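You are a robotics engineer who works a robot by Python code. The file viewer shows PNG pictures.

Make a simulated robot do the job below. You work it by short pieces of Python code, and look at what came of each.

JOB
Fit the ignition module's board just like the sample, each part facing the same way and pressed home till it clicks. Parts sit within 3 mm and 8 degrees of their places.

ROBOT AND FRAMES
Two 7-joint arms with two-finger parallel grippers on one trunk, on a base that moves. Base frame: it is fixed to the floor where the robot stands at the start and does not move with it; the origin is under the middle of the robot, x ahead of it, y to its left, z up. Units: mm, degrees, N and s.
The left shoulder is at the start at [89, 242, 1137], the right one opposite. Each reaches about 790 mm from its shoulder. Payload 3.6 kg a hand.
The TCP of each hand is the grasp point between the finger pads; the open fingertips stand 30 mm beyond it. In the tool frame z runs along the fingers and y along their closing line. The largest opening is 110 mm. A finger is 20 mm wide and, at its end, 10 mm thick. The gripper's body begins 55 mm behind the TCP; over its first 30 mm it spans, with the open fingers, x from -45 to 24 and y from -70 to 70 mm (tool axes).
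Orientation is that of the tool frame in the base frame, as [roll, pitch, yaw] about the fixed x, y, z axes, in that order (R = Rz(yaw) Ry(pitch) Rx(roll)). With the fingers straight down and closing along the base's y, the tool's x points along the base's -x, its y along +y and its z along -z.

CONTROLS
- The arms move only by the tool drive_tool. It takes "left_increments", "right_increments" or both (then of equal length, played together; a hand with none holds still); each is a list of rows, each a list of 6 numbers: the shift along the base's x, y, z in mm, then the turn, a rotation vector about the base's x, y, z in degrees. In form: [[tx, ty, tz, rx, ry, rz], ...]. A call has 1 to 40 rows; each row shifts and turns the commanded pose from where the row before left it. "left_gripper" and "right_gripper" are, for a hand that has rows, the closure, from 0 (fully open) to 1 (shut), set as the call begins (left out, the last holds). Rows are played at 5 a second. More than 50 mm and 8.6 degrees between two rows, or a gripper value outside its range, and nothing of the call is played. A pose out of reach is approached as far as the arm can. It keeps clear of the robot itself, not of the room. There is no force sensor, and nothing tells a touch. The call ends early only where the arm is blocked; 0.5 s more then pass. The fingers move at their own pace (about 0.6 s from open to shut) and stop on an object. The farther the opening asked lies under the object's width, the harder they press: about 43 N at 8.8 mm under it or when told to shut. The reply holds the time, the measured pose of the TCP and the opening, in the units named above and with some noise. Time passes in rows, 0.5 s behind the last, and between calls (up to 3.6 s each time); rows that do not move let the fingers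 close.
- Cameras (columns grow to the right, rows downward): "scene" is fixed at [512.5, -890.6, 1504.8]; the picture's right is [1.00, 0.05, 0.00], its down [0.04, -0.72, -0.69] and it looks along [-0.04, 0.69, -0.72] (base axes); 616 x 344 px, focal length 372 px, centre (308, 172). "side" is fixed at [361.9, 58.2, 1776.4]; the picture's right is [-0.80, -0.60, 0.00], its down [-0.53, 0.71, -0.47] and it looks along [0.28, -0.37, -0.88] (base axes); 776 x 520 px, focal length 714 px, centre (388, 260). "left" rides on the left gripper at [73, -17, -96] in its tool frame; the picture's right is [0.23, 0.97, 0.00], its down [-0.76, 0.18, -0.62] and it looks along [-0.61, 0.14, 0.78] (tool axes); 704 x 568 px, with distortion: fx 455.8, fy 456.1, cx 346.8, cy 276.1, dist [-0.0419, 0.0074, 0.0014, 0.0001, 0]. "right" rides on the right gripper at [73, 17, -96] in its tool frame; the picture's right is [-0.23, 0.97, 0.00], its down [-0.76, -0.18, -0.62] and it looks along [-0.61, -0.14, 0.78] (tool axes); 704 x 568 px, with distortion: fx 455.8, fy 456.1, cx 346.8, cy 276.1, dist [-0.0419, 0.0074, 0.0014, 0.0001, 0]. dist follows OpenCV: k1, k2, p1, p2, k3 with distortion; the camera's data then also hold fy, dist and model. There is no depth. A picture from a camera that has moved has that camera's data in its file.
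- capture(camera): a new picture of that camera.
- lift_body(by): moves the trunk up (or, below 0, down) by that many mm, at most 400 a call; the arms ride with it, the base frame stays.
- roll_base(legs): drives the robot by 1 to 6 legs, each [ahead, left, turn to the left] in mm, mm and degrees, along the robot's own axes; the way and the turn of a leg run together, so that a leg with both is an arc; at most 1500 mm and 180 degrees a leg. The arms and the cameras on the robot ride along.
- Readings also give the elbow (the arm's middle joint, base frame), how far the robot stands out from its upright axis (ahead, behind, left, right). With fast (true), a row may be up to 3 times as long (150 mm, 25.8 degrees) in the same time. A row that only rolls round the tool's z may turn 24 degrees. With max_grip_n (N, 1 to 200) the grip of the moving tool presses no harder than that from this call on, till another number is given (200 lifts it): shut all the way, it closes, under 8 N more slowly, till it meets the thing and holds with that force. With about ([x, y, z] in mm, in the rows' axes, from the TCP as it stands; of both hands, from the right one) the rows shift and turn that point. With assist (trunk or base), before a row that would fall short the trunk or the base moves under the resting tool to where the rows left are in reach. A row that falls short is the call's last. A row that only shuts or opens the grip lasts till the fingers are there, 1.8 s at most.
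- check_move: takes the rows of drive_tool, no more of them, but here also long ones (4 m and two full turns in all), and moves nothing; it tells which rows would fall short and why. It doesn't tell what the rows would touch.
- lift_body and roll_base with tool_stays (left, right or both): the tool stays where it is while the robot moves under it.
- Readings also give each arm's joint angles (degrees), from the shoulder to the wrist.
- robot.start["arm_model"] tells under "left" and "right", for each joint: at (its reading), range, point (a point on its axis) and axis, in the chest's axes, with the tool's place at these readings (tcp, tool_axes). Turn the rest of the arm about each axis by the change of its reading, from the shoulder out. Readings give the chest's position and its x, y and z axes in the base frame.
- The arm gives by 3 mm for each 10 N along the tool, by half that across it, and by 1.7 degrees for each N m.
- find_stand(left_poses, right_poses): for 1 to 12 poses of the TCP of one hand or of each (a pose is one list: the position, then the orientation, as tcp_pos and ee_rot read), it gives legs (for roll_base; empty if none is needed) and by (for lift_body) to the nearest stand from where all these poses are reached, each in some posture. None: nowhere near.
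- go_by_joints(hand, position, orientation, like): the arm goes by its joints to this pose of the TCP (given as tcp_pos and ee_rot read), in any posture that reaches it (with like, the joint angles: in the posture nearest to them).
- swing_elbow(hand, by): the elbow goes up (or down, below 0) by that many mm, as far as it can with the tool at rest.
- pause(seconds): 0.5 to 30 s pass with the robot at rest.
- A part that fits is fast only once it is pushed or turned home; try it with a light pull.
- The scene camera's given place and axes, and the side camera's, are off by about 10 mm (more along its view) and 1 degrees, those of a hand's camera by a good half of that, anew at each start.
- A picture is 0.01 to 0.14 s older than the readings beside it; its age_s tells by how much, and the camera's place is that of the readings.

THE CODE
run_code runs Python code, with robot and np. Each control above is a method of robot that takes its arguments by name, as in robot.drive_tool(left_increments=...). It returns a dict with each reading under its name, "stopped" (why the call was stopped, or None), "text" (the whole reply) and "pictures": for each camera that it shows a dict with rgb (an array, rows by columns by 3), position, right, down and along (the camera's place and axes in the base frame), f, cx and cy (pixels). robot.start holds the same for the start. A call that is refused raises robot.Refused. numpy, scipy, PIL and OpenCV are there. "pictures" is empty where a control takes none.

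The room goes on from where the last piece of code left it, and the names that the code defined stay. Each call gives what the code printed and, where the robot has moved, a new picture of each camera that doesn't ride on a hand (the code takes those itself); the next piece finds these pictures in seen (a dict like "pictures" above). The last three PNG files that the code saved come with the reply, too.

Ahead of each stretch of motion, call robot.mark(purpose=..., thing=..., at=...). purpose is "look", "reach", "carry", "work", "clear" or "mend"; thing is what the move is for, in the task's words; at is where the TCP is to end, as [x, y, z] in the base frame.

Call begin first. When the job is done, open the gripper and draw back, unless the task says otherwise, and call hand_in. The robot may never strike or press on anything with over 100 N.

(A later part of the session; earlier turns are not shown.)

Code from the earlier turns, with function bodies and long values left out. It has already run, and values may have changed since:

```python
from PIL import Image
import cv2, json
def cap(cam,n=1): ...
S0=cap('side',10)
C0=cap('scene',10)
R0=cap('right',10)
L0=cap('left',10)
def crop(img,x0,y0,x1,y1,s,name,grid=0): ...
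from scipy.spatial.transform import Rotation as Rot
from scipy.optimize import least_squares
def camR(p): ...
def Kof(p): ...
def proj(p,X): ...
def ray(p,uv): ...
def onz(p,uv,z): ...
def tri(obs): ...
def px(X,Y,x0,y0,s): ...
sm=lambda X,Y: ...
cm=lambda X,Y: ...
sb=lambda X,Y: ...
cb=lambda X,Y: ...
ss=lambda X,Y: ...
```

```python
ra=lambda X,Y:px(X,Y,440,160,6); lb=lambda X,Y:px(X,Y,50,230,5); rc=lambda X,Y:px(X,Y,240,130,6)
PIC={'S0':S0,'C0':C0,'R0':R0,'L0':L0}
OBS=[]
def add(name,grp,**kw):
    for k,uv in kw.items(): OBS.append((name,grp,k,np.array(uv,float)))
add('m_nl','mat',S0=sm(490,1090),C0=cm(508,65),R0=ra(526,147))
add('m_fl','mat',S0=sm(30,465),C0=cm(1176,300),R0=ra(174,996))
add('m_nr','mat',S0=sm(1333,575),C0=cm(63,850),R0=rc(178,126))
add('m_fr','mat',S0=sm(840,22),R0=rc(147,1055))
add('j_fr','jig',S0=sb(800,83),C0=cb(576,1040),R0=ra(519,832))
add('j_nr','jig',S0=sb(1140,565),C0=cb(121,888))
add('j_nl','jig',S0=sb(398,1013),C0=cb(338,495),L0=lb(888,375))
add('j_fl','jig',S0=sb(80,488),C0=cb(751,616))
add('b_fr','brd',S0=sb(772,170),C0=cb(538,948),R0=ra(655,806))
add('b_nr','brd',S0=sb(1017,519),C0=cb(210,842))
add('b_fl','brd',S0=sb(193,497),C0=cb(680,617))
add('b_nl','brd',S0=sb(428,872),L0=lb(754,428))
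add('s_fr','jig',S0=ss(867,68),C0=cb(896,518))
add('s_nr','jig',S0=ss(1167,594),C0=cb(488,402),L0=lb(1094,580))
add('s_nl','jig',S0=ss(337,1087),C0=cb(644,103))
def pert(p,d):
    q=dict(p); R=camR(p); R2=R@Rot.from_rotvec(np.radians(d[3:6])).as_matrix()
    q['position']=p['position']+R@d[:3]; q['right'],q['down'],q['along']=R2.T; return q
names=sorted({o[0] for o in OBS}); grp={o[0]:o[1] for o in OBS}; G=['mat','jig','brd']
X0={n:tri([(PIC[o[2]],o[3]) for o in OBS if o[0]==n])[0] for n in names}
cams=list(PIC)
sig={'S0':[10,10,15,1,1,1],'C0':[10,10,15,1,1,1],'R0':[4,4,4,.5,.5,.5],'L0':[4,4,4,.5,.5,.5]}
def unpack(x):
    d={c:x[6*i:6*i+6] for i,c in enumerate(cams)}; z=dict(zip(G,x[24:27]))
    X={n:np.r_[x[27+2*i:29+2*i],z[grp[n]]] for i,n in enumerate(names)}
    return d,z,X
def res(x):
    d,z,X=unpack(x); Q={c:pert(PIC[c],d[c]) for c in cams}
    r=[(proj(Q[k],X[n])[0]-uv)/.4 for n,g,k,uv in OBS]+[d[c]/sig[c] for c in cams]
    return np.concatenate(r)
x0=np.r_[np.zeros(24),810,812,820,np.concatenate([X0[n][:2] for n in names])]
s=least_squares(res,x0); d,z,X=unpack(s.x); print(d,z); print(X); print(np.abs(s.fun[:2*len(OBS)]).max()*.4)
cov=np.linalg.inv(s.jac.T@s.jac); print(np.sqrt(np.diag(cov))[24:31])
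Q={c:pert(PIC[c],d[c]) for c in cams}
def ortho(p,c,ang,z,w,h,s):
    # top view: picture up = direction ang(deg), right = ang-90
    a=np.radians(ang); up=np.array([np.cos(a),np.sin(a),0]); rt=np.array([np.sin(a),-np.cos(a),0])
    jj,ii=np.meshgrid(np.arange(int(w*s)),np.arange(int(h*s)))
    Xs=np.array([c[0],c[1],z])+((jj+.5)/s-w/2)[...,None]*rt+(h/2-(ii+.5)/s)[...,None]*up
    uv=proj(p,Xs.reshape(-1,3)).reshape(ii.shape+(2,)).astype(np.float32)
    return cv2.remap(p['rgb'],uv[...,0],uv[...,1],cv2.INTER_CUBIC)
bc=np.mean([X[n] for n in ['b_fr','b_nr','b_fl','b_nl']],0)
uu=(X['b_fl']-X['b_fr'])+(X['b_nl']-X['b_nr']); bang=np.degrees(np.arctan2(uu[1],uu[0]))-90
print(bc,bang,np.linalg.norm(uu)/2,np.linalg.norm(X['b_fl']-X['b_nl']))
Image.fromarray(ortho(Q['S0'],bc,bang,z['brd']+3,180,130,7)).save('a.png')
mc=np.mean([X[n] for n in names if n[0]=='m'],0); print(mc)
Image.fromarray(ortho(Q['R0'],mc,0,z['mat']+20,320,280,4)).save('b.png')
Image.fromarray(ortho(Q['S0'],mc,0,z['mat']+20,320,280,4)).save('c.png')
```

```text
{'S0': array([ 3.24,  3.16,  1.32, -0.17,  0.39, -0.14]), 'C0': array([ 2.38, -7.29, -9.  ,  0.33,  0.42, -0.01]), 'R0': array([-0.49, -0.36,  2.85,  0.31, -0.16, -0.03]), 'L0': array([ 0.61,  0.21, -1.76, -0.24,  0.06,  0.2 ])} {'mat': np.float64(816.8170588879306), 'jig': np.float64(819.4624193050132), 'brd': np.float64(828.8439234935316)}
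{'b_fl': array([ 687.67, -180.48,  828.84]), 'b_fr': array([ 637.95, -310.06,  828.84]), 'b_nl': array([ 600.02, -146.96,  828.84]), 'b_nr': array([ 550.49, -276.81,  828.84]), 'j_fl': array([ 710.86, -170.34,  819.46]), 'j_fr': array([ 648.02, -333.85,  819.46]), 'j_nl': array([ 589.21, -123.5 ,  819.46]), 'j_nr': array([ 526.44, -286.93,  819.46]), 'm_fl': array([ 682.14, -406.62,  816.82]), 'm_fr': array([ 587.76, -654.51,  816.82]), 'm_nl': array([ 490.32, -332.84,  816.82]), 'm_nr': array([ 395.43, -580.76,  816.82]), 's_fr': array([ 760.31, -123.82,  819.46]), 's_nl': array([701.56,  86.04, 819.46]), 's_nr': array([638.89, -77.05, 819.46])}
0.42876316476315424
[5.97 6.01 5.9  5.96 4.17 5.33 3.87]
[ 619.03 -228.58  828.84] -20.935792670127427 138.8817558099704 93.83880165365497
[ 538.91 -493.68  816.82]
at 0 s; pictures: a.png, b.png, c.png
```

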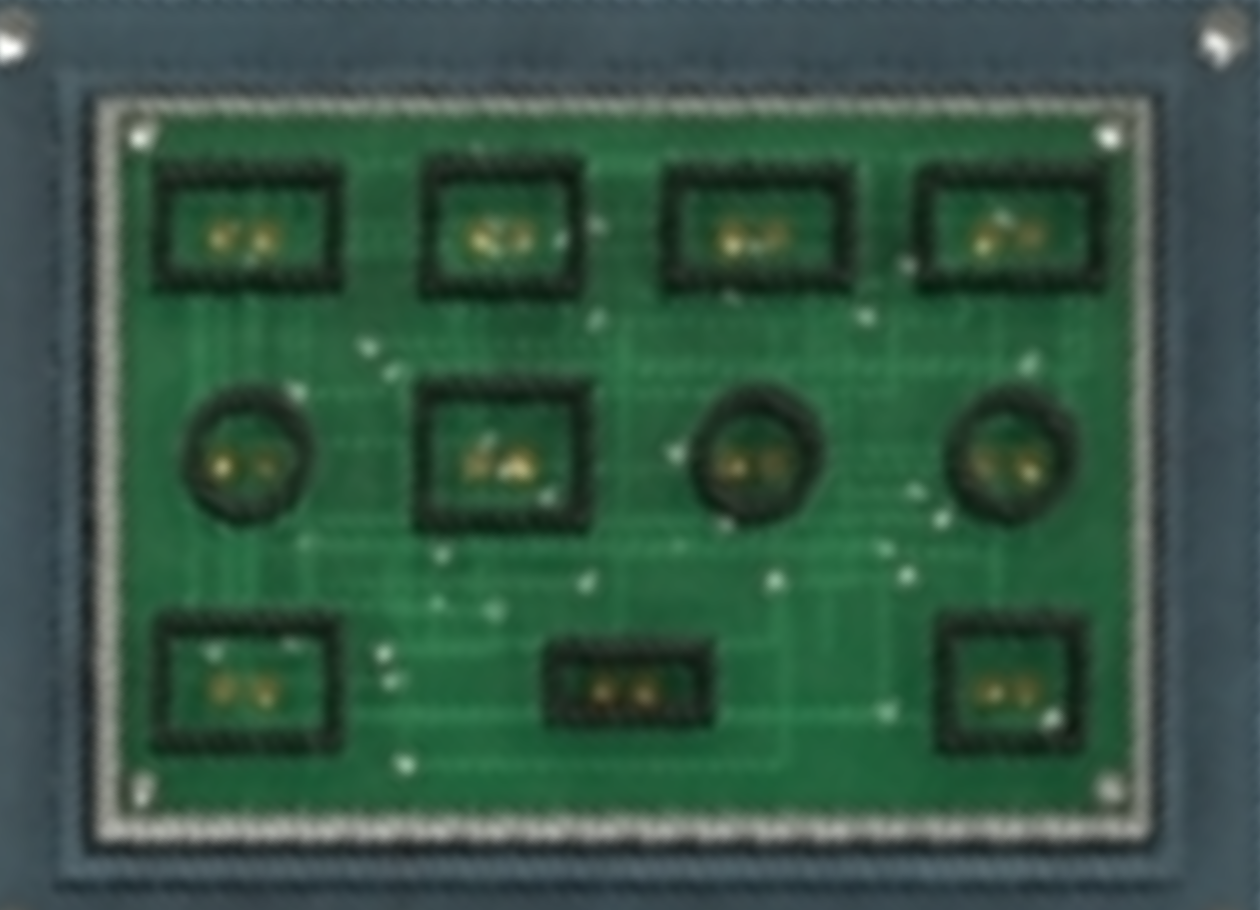

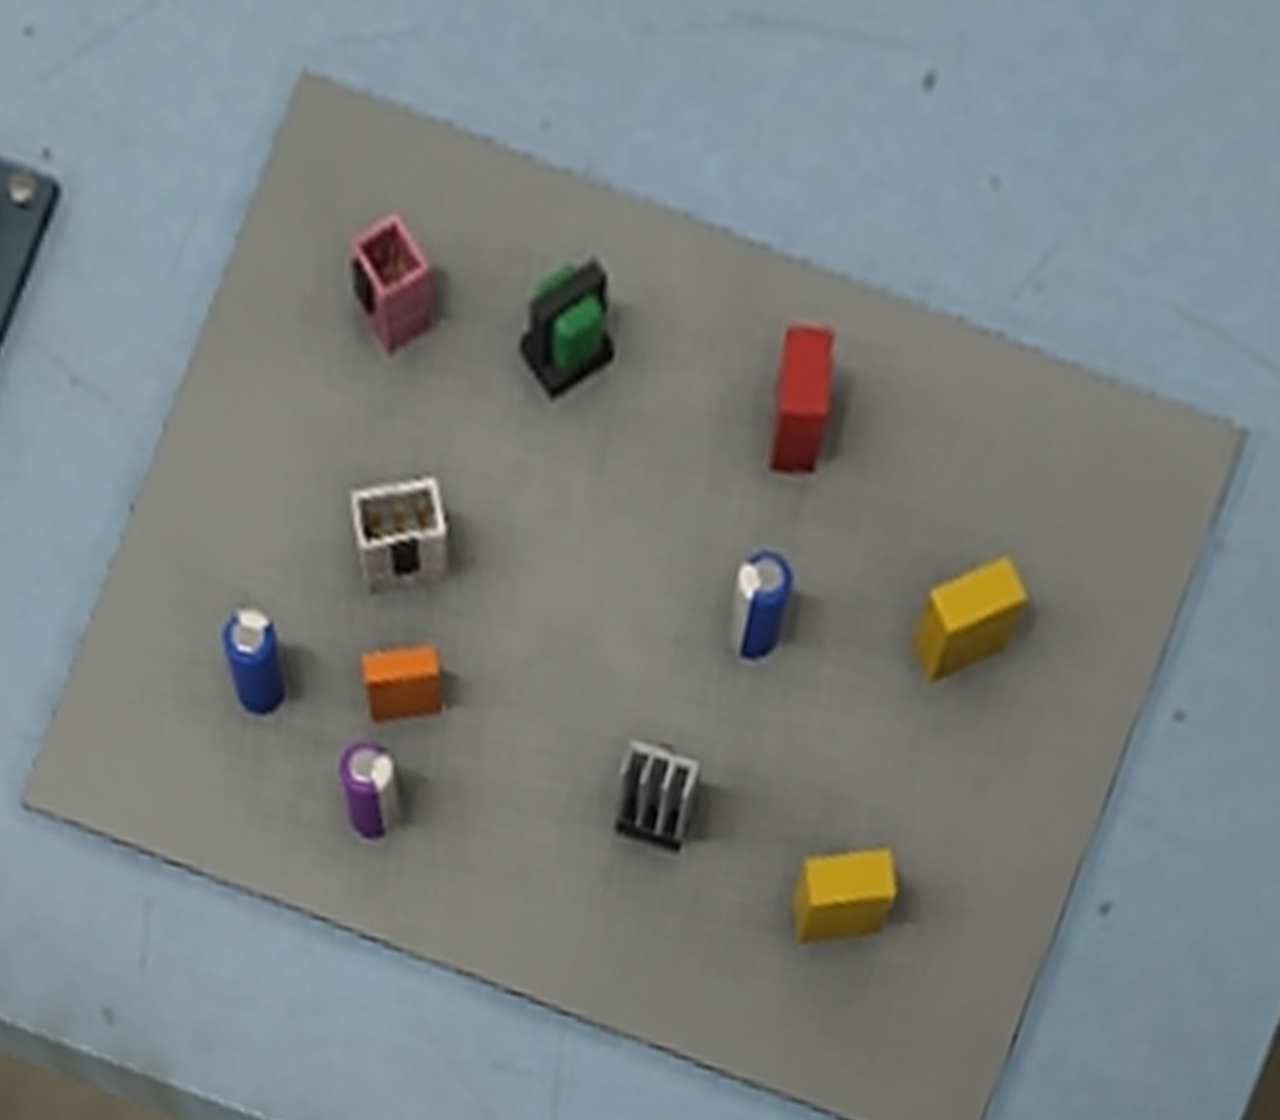

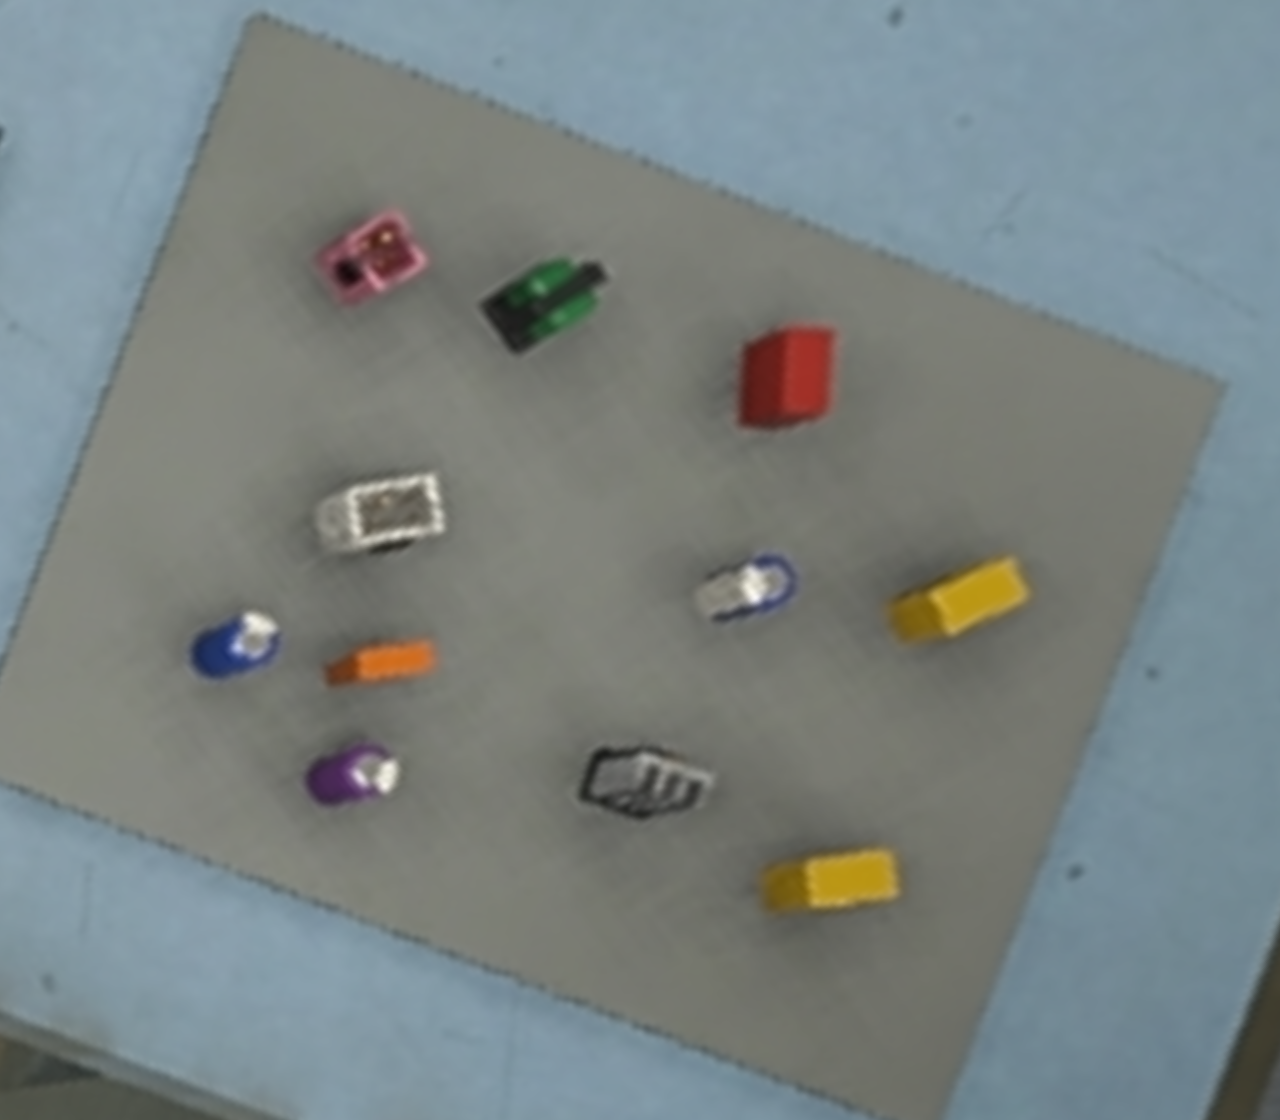

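```python
def Rrpy(r): return Rot.from_euler('xyz',r,degrees=True).as_matrix()
st=robot.start
Rt=Rrpy(st['right_ee_rot']); 
print(Rt.T@(R0['position']-st['right_tcp_pos'])); print((Rt.T@camR(R0)).T)
RtL=Rrpy(st['left_ee_rot']); print(RtL.T@(L0['position']-st['left_tcp_pos'])); print((RtL.T@camR(L0)).T)
def drawpts(p,pts,col=(255,0,0)):
    im=p['rgb'].copy()
    for u in proj(p,pts): cv2.circle(im,tuple(np.round(u).astype(int)),1,col,-1)
    return im
pts=[np.array(st['right_tcp_pos'])+Rt@np.array([x,y,z]) for x in(-10,10) for y in(-55,55) for z in (30,20,10,0,-10,-20)]
im=drawpts(R0,pts); im=np.clip(im.astype(float)*1.5,0,255).astype(np.uint8)
crop(im,0,200,240,500,4,'a.png',20); crop(im,500,120,704,420,4,'b.png',20)
crop(S0['rgb'],670,70,776,280,5,'c.png',20)
def Rpsi(psi): return Rot.from_euler('z',psi,degrees=True).as_matrix()@np.diag([-1.,1,-1])
cur=np.array(st['right_tcp_pos'])
def chk(seq):
    rows=[];p=cur.copy();ps=0
    for q,psi in seq:
        rows.append(list(np.array(q)-p)+[0,0,psi-ps]);p=np.array(q,float);ps=psi
    r=robot.check_move(right_increments=rows); print(r['text'])
chk([([459,-546,900],6),([459,-546,856],6),([459,-546,900],6),([630,-291,900],-21),([630,-291,868],-21)])
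chk([([486,-499,900],80),([486,-499,900],163),([486,-499,856],163),([486,-499,900],163),([560,-350,900],70),([656,-223,900],-21),([656,-223,868],-21)])
chk([([486,-499,900],-17),([486,-499,856],-17),([486,-499,900],-17),([560,-350,900],70),([656,-223,900],159),([656,-223,868],159)])
chk([([530,-578,900],115),([530,-578,856],115),([530,-578,900],115),([669,-189,900],69),([669,-189,868],69)])
```

```text
[ 72.67  14.93 -95.4 ]
[[-0.23  0.97 -0.  ]
 [-0.76 -0.18 -0.62]
 [-0.61 -0.14  0.78]]
[ 72.   -17.07 -95.37]
[[ 0.23  0.97  0.  ]
 [-0.76  0.18 -0.62]
 [-0.61  0.14  0.78]]
every row is in reach
every row is in reach
right hand would fall short: row 5, 6 (row 5: joint 1, 2 at its end (1 is at the shoulder); short by 71.0 mm and 39.0 degrees; another posture of the arm reaches the last pose; with assist the robot looks for a place from which the rows are in reach)
right hand would fall short: row 4, 5 (row 4: joint 1, 2 at its end (1 is at the shoulder); short by 130.0 mm and 14.0 degrees; another posture of the arm reaches the last pose; with assist the robot looks for a place from which the rows are in reach)
at 0 s; pictures: scene, side, a.png, b.png, c.png
```

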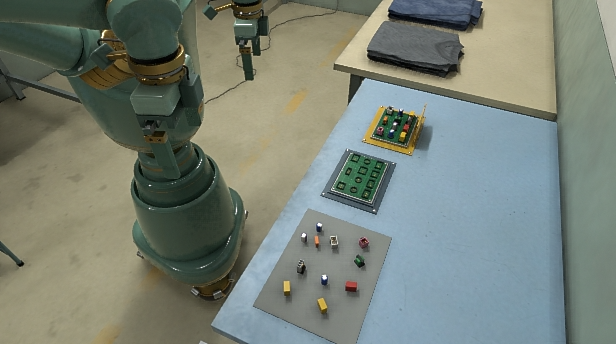

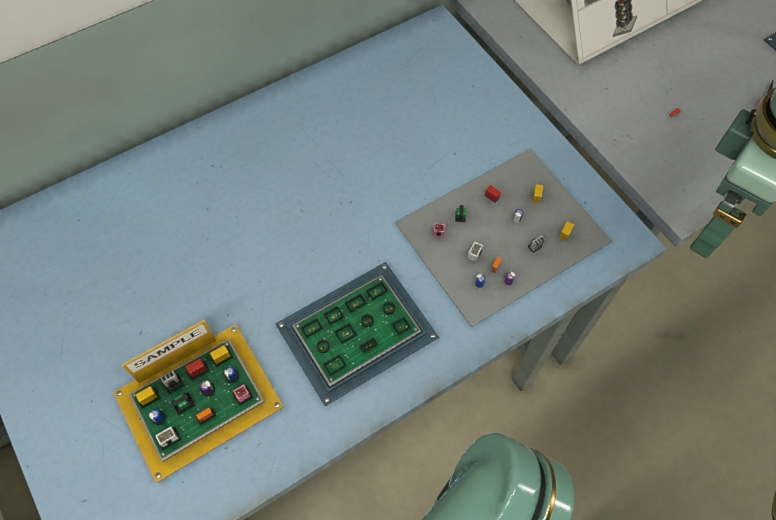

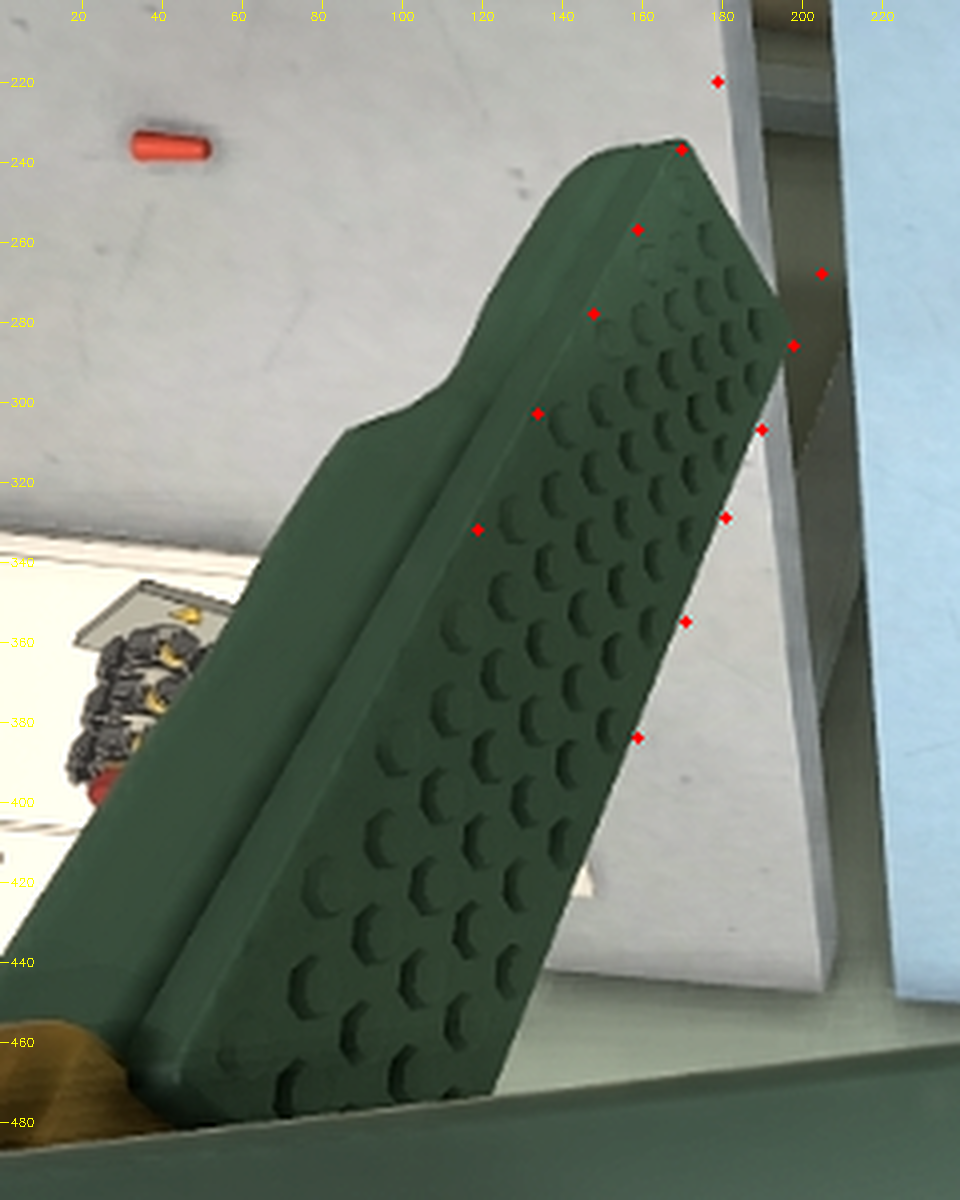

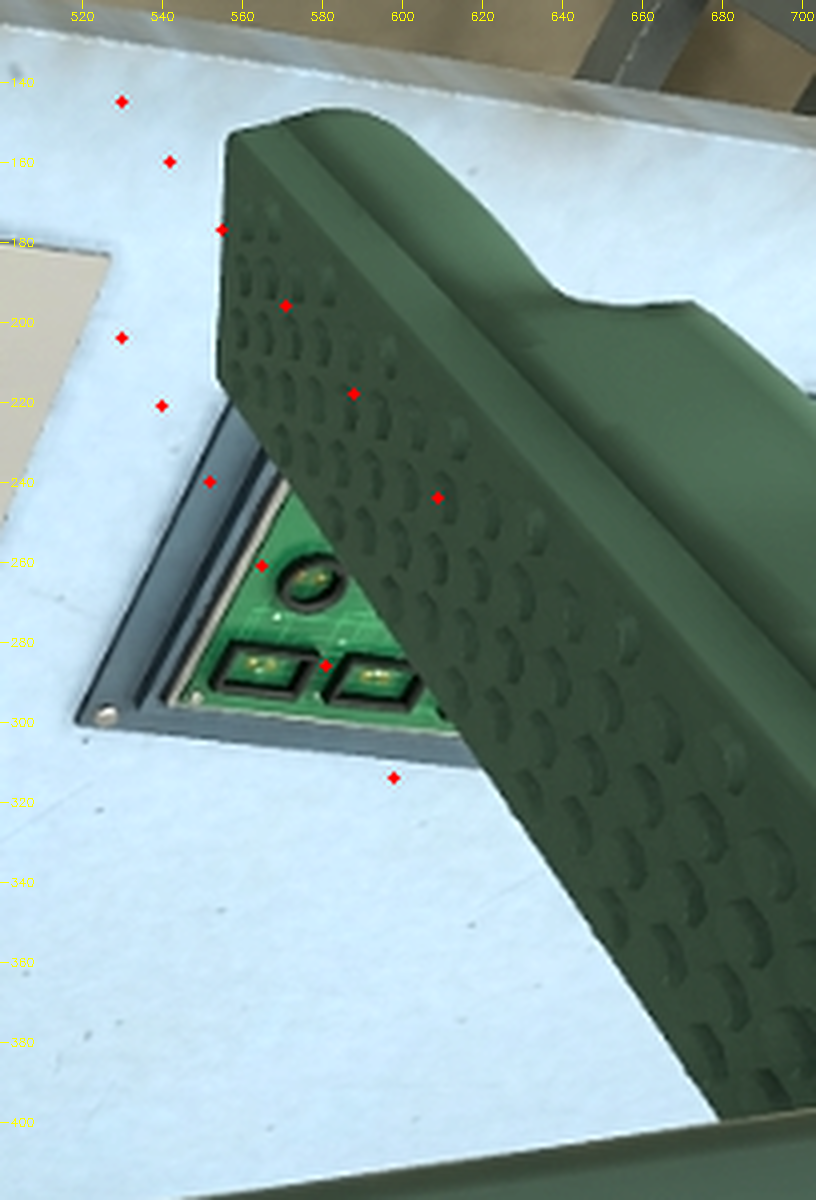

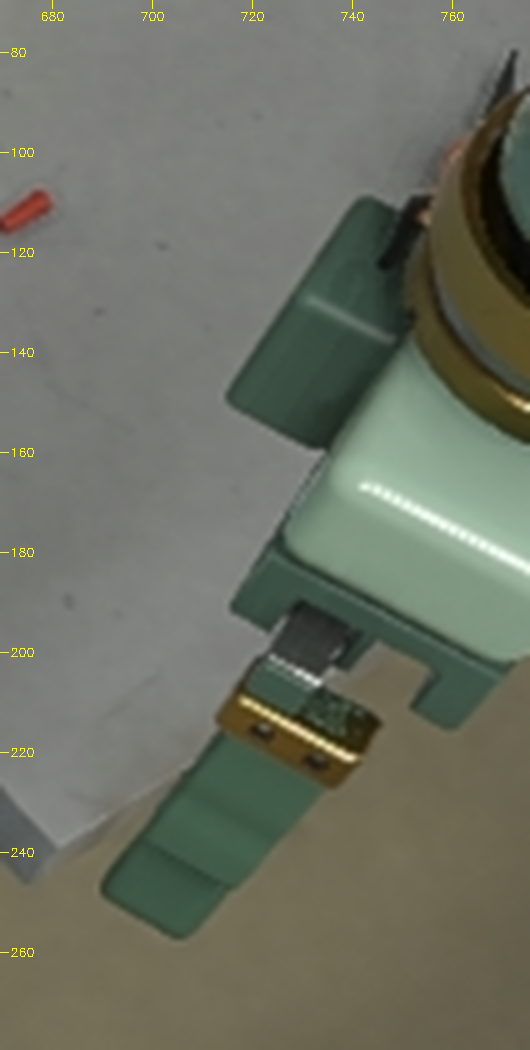

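```python
AM=st['arm_model']['right']; q0=np.array(AM['at']); rng=np.array(AM['range'])
AX=np.array(AM['axis']); AX/=np.linalg.norm(AX,axis=1,keepdims=True); PT=np.array(AM['point'])
CP=np.array(st['chest position']); CA=np.array(st['chest axes']).T
def fk(q,CP=CP,CA=CA,full=False):
    R=np.eye(3);t=np.zeros(3);pts=[]
    for i in range(7):
        pts.append(CP+CA@(R@PT[i]+t))
        Ri=Rot.from_rotvec(AX[i]*np.radians(q[i]-q0[i])).as_matrix()
        t=t+R@(PT[i]-Ri@PT[i]); R=R@Ri
    p=CP+CA@(R@np.array(AM['tcp'])+t); Rr=CA@R@np.array(AM['tool_axes']).T
    return (p,Rr,pts) if full else (p,Rr)
def ik(p,psi,qi,w=0.02):
    def r(q):
        a,R=fk(q); return np.r_[a-p,200*Rot.from_matrix(R@Rpsi(psi).T).as_rotvec(),w*(q-qi)]
    lo=rng[:,0].copy();hi=rng[:,1].copy();lo[6]=-500;hi[6]=500
    s=least_squares(r,np.clip(qi,lo+.01,hi-.01),bounds=(lo,hi)); return s.x,np.linalg.norm(s.fun[:6])
q=q0.copy()
for a,b in [(cur,(459,-546,900)),((459,-546,900),(587,-535,860)),((587,-535,860),(630,-291,868)),((630,-291,868),(669,-189,868)),((669,-189,868),(608,-166,868))]:
    for t in np.linspace(0,1,6)[1:]:
        p=np.array(a)+(np.array(b)-np.array(a))*t
        q,e=ik(p,0,q)
    print(p,q,round(e,2),fk(q,full=True)[2][3])
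rs=np.random.RandomState(0)
for p in [(669,-189,868),(530,-578,856)]:
    print(p); sol=[]
    for i in range(40):
        qq,e=ik(np.array(p),0,rs.uniform(rng[:,0],rng[:,1]),0.001)
        if e<.5: sol.append(np.r_[qq[:6],(qq[6]+180)%360-180,fk(qq,full=True)[2][3]])
    print(np.round(np.array(sorted(sol,key=lambda a:(np.sign(a[5]),a[9])))))
```

```text
[ 459. -546.  900.] [-30.47 116.02  10.2   85.2  134.87 -70.21  19.52] 0.01 [ 203.81 -520.37 1224.37]
[ 587. -535.  860.] [-66.   139.26  22.82  44.56 164.   -71.75   3.03] 5.4 [ 332.1  -437.29 1165.86]
[ 630. -291.  868.] [-66.   147.    49.19  69.24 133.49 -70.92  46.33] 18.6 [ 359.47 -393.69 1180.14]
[ 669. -189.  868.] [-66.   147.    55.96  79.1  122.01 -61.94  56.84] 77.01 [ 359.97 -391.94 1183.05]
[ 608. -166.  868.] [-66.   147.    57.51  87.35 119.98 -66.15  67.02] 52.17 [ 360.05 -391.57 1183.75]
(669, -189, 868)
[[  76.   -2.  -11.   36.   54. -126.   53.  383. -226. 1032.]
 [  76.   -9.   10.   36.   31. -125.   45.  381. -201. 1033.]
 [  76.   -9.   11.   36.   30. -125.   45.  381. -199. 1033.]
 [  77.    1.  -21.   36.   63. -125.   55.  384. -237. 1035.]
 [  77.  -12.   22.   36.   17. -123.   40.  380. -187. 1037.]
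 [  78.    3.  -29.   36.   71. -123.   57.  386. -246. 1039.]
 [  80.  -17.   40.   36.   -4. -118.   32.  380. -170. 1049.]
 [  82.    8.  -49.   36.   87. -116.   58.  390. -264. 1053.]
 [  81.  -18.   46.   36.  -10. -116.   30.  380. -166. 1054.]
 [  83.  -19.   53.   36.  -18. -114.   27.  381. -161. 1060.]
 [  85.  -21.   62.   36.  -27. -110.   24.  382. -156. 1068.]
 [  94.  -23.   92.   36.  -60.  -98.   16.  385. -149. 1099.]
 [ 103.    9. -124.   36.  144.  -86.   47.  401. -269. 1131.]
 [  76.   -2.  -10.   36.  144.  126.  144.  383. -225. 1032.]
 [  78.    3.  -28.   36.  164.  123.  151.  386. -245. 1038.]
 [  78.    3.  -28.   36.  164.  123.  151.  386. -245. 1038.]
 [  78.    3.  -28.   36.  164.  123.  151.  386. -245. 1038.]
 [  81.  -18.   44.   36.   94.  117.  132.  380. -167. 1052.]
 [  83.    9.  -55.   36. -164.  114.  163.  391. -268. 1058.]
 [  85.   10.  -60.   36. -158.  112.  165.  391. -271. 1063.]
 [  85.  -20.   60.   36.   82.  111.  132.  381. -157. 1066.]
 [  91.  -23.   83.   36.   67.  102.  135.  384. -150. 1089.]
 [ 102.  -21.  119.   36.   40.   88.  142.  390. -156. 1127.]
 [ 103.    9. -126.   36.  -84.   85.  177.  401. -268. 1133.]
 [ 105.  -19.  131.   36.   30.   84.  146.  392. -163. 1137.]
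 [ 105.  -19.  131.   36.   30.   84.  146.  392. -164. 1138.]
 [ 105.  -18.  135.   36.   27.   83.  147.  392. -166. 1141.]
 [ 105.    7. -134.   36.  -74.   83.  176.  401. -262. 1141.]
 [ 106.    7. -135.   36.  -73.   82.  176.  401. -261. 1141.]
 [ 107.    5. -145.   36.  -61.   79.  175.  401. -252. 1149.]
 [ 108.  -15.  147.   36.   15.   79.  151.  395. -177. 1150.]
 [ 108.  -15.  147.   36.   15.   79.  151.  395. -177. 1150.]
 [ 108.    4. -147.   36.  -59.   79.  174.  401. -250. 1150.]
 [ 108.    4. -147.   36.  -59.   79.  174.  401. -250. 1150.]]
(530, -578, 856)
[[  61.   28.   27.   53.   49. -139.   14.  310. -401.  983.]
 [  65.   22.   41.   53.   28. -135.    3.  331. -376.  990.]
 [  72.   16.   56.   53.    4. -127.  -10.  352. -353. 1008.]
 [  74.   15.   60.   53.   -3. -124.  -14.  357. -348. 1016.]
 [  59.   50.  -20.   53.   91. -124.   26.  261. -475. 1018.]
 [  60.   52.  -26.   53.   94. -121.   26.  258. -481. 1026.]
 [  82.   62.  -76.   53.  115.  -99.   21.  253. -504. 1087.]
 [  91.   62.  -92.   53.  121.  -93.   19.  256. -505. 1106.]
 [ 101.   13.  111.   53.  -78.  -86.  -40.  386. -340. 1125.]
 [ -66.  124.   39.   54.  143.  -76.    8.  277. -492. 1158.]
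 [ -63.  126.   32.   54.  148.  -73.    5.  283. -486. 1166.]
 [ 116.   25.  147.   53. -131.  -66.  -34.  361. -389. 1186.]
 [  63.   24.   35.   54.  113.  138.   84.  322. -386.  986.]
 [  57.   43.   -3.   54.  164.  132.  109.  273. -454.  998.]
 [  69.   18.   51.   54.   98.  130.   80.  345. -360. 1001.]
 [  62.   54.  -33.   54. -161.  117.  127.  255. -487. 1035.]
 [  64.   55.  -36.   54. -157.  115.  129.  254. -490. 1040.]
 [  65.   56.  -39.   54. -154.  114.  130.  254. -492. 1044.]
 [  83.   12.   79.   54.   76.  111.   81.  376. -333. 1052.]
 [  67.   58.  -46.   54. -148.  111.  133.  253. -495. 1053.]
 [  85.   11.   81.   54.   75.  109.   81.  378. -332. 1057.]
 [  86.   11.   84.   53.   73.  108.   82.  379. -331. 1062.]
 [  75.   61.  -63.   54. -135.  104.  138.  252. -502. 1073.]
 [  89.   11.   89.   53.   69.  103.   83.  383. -331. 1075.]
 [  92.   11.   95.   53.   65.   99.   84.  385. -331. 1087.]
 [  87.   62.  -85.   53. -120.   96.  142.  255. -505. 1098.]
 [ 113.   57. -138.   53.  -81.   77.  145.  276. -493. 1155.]
 [ 114.   56. -141.   53.  -79.   76.  145.  278. -491. 1158.]
 [ 116.   55. -145.   53.  -75.   74.  145.  281. -488. 1163.]
 [ 116.   54. -147.   53.  -73.   73.  144.  282. -487. 1165.]
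 [ -60.  147.  -17.   53.   -9.   62.  122.  340. -419. 1196.]
 [ -59.  145.  -14.   53.  -14.   62.  125.  336. -425. 1197.]
 [ -59.  145.  -13.   53.  -15.   62.  125.  335. -427. 1197.]]
at 0 s; pictures: none, as the robot has not moved
```

```python
from scipy.ndimage import map_coordinates, gaussian_filter1d
# nominal mount
Rtc0=Rt.T@camR(R0)
al=np.array([-0.61,-0.14,0.78]); print(Rtc0)
# exact nominal: right has no z part; heading from the numbers
ttc0=np.array([72.5,17.,-95.7])
def toolcam(m):
    R=Rtc0@Rot.from_rotvec(np.radians(m[3:6])).as_matrix()
    q={k:R0[k] for k in('f','fy','cx','cy','dist')}; q['position']=ttc0+Rtc0@m[:3]; q['right'],q['down'],q['along']=R.T; return q
def ptline(p,A,B,uv):
    # signed pixel distance from uv to the image of line AB
    d=ray(p,uv); n=np.cross(np.array(A)-p['position'],np.array(B)-p['position']); n/=np.linalg.norm(n)
    return d@n*p['f']/(d@p['along'])
fa=lambda X,Y:px(X,Y,0,200,4); fb=lambda X,Y:px(X,Y,500,120,4)
def r(x,free=False):
    m=x[:6]; p=toolcam(m); w=10+(x[6] if free else 0)
    o=[proj(p,[w,-55,30])[0]-fa(686,137),proj(p,[-w,-55,30])[0]-fa(794,322),proj(p,[w,55,30])[0]-fb(227,132),proj(p,[-w,55,30])[0]-fb(216,380),
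       ptline(p,[-w,-55,30],[-w,-55,0],fa(495,1092)),ptline(p,[w,-55,30],[w,-55,0],fa(180,1060)),ptline(p,[-w,55,30],[-w,55,0],fb(720,1118)),ptline(p,[w,55,30],[w,55,0],fb(816,790))]
    return np.r_[np.concatenate(o)/.7,m/[6,6,9,.6,.6,.6],x[6:]/1]
for fr in(False,True):
    s=least_squares(r,np.zeros(7),args=(fr,)); print(s.x,s.fun[:12]*.7,np.sqrt(np.diag(np.linalg.inv(s.jac.T@s.jac))),toolcam(s.x[:6])['position'])
m0=s.x[:6].copy()
for q1 in [(75,45,-45,85,110,-105,25),(70,35,-10,85,80,-120,20),(90,55,-80,85,120,-95,25)]:
    q=np.array(q1,float); print()
    for a,b in [((459,-546,950),(459,-546,950)),((459,-546,900),(587,-535,860)),((587,-535,860),(630,-291,868)),((630,-291,868),(669,-189,868)),((669,-189,868),(608,-166,868)),((608,-166,868),(487,-426,860))]:
        for t in np.linspace(0,1,6)[1:]:
            p=np.array(a)+(np.array(b)-np.array(a))*t
            q,e=ik(p,0,q)
        print(p,q,round(e,2),fk(q,full=True)[2][3])
```

```text
[[-0.23 -0.76 -0.61]
 [ 0.97 -0.18 -0.14]
 [-0.   -0.62  0.78]]
[-4.4  -4.23 12.72  0.32  0.15 -0.11  0.  ] [-0.51 -2.45  0.74  2.5   0.17 -1.18 -0.36  0.89  1.07 -0.49 -0.78  0.25] [0.41 0.34 0.21 0.15 0.17 0.08 1.  ] [ 68.98  11.68 -83.11]
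[-4.24 -4.04 12.82  0.4   0.09 -0.11 -0.37] [-0.   -1.46  0.22  1.67  0.2  -0.09 -0.14 -0.27 -0.56  0.37  0.6  -0.69] [0.41 0.34 0.21 0.15 0.18 0.08 0.08] [ 68.74  11.79 -83.16]

[ 459. -546.  950.] [  70.2    78.31  -52.32   85.92  124.13 -119.55   45.86] 0.0 [ 171.2  -543.16 1108.84]
[ 587. -535.  860.] [  78.73   46.27  -55.04   39.34  101.16 -108.71   23.37] 0.01 [ 310.23 -451.32 1064.5 ]
[ 630. -291.  868.] [  80.28   31.2   -63.43   59.72  105.11 -114.97   61.71] 0.0 [ 355.2  -381.76 1050.28]
[ 669. -189.  868.] [  86.06   10.67  -65.41   36.31   99.52 -110.09   57.9 ] 0.01 [ 392.51 -274.21 1068.66]
[ 608. -166.  868.] [  81.05   22.15  -68.78   67.64  106.68 -116.37   79.96] 0.0 [ 373.23 -334.92 1045.1 ]
[ 487. -426.  860.] [  65.82   67.37  -60.19   95.34  110.82 -106.68   58.64] 0.0 [ 213.89 -520.59 1066.68]

[ 459. -546.  950.] [  52.38   72.94  -27.08   85.93  123.65 -131.32   51.73] 0.0 [ 176.73 -536.7  1076.42]
[ 587. -535.  860.] [  73.03   42.11  -33.94   39.35   88.08 -116.41   24.01] 0.01 [ 313.75 -439.51 1044.98]
[ 630. -291.  868.] [  72.21   25.93  -43.3    59.73   95.89 -127.57   64.06] 0.0 [ 352.14 -360.86 1016.54]
[ 669. -189.  868.] [  81.53    7.71  -47.51   36.31   85.98 -117.03   58.26] 0.01 [ 389.18 -263.   1051.78]
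[ 608. -166.  868.] [  72.01   17.11  -50.05   67.64   99.39 -130.98   83.3 ] 0.0 [ 364.01 -312.88 1005.95]
[ 487. -426.  860.] [  47.51   59.5   -32.57   95.35  109.47 -123.64   63.97] 0.0 [ 210.34 -503.22 1013.92]

[ 459. -546.  950.] [  94.17   80.23  -81.43   85.91  125.23 -111.92   42.08] 0.0 [ 169.61 -544.89 1132.1 ]
[ 587. -535.  860.] [ 88.07  48.76 -81.9   39.33 116.24 -98.96  20.57] 0.01 [ 310.88 -457.98 1090.49]
[ 630. -291.  868.] [  91.79   33.67  -88.13   59.72  115.9  -100.26   57.12] 0.0 [ 360.77 -391.17 1094.13]
[ 669. -189.  868.] [  92.62   12.2   -87.92   36.3   115.93 -100.58   55.3 ] 0.0 [ 396.36 -279.92 1093.  ]
[ 608. -166.  868.] [ 93.21  24.09 -91.59  67.63 115.82 -99.66  74.58] 0.0 [ 382.25 -343.21 1096.26]
[ 487. -426.  860.] [ 88.47  69.62 -89.75  95.33 112.89 -94.45  54.62] 0.0 [ 221.08 -524.67 1108.06]
at 0 s; pictures: none, as the robot has not moved
```

```python
LOG=[]
def rep(r):
    LOG.append(r)
    print('t',r['t'],'tcp',r['right_tcp_pos'],'rot',r['right_ee_rot'],'gap',r['right_finger_gap'],'q',r['right_joint angles'],'stopped',r['stopped'],'chest',r['chest position'],r['robot x, y, heading'])
def rpy(psi): return [180.,0.,(psi+180+180)%360-180]
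print(np.abs(Rrpy(rpy(6))-Rpsi(6)).max())
robot.mark(purpose='reach',thing='yellow capacitor',at=[459,-546,856])
r=robot.go_by_joints(hand='right',position=[455,-546,960],orientation=rpy(6),like=[80,78,-65,86,124,-115,38])
rep(r); print(r['text'])
R1=cap('right',4); PIC['R1']=R1
print({a:b for a,b in R1.items() if a!='rgb'})
Image.fromarray(cv2.resize(R1['rgb'],None,fx=2,fy=2,interpolation=cv2.INTER_CUBIC)).save('a.png')
```

```text
2.636779683484747e-16
t 2.2 tcp [456.2, -547.0, 959.6] rot [179.8, 0.1, -174.3] gap 110.0 q [80.7, 80.3, -63.4, 86.6, 126.5, -118.4, 39.6] stopped None chest [70.9, -0.3, 1139.8] [0.5, 2.9, -0.1]
t: 2.2
left_tcp_pos: [343.0, -61.5, 1052.5]
left_ee_rot: [-179.9, 0.0, -180.0]
left_finger_gap: 110.0
left_joint angles: [127.5, 2.5, -93.1, 105.8, -94.7, 97.8, -109.1]
left_elbow: [368.2, 226.1, 1274.8]
right_tcp_pos: [456.2, -547.0, 959.6]
right_ee_rot: [179.8, 0.1, -174.3]
right_finger_gap: 110.0
right_joint angles: [80.7, 80.3, -63.4, 86.6, 126.5, -118.4, 39.6]
right_elbow: [168.4, -545.3, 1121.7]
trunk travel left (down, up): [-254.0, 509.0]
robot x, y, heading: [0.5, 2.9, -0.1]
stands out: [514.0, 270.0, 300.0, 618.0]
chest position: [70.9, -0.3, 1139.8]
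chest axes: [[0.9812, 0.0001, -0.1931], [0.0, 1.0, 0.0003], [0.1931, -0.0003, 0.9812]]
{'position': array([ 381.3, -539.5, 1056.3]), 'right': array([0.13, 0.99, 0.  ]), 'down': array([ 0.77, -0.1 ,  0.62]), 'along': array([ 0.62, -0.08, -0.78]), 'f': 455.8, 'cx': 346.8, 'cy': 276.1, 'fy': 456.1, 'dist': array([-0.04,  0.01,  0.  ,  0.  ,  0.  ]), 'model': 'radial', 'age_s': 0.045, 'sd': 3.898181676864624}
at 2 s; pictures: scene, side, a.png
```

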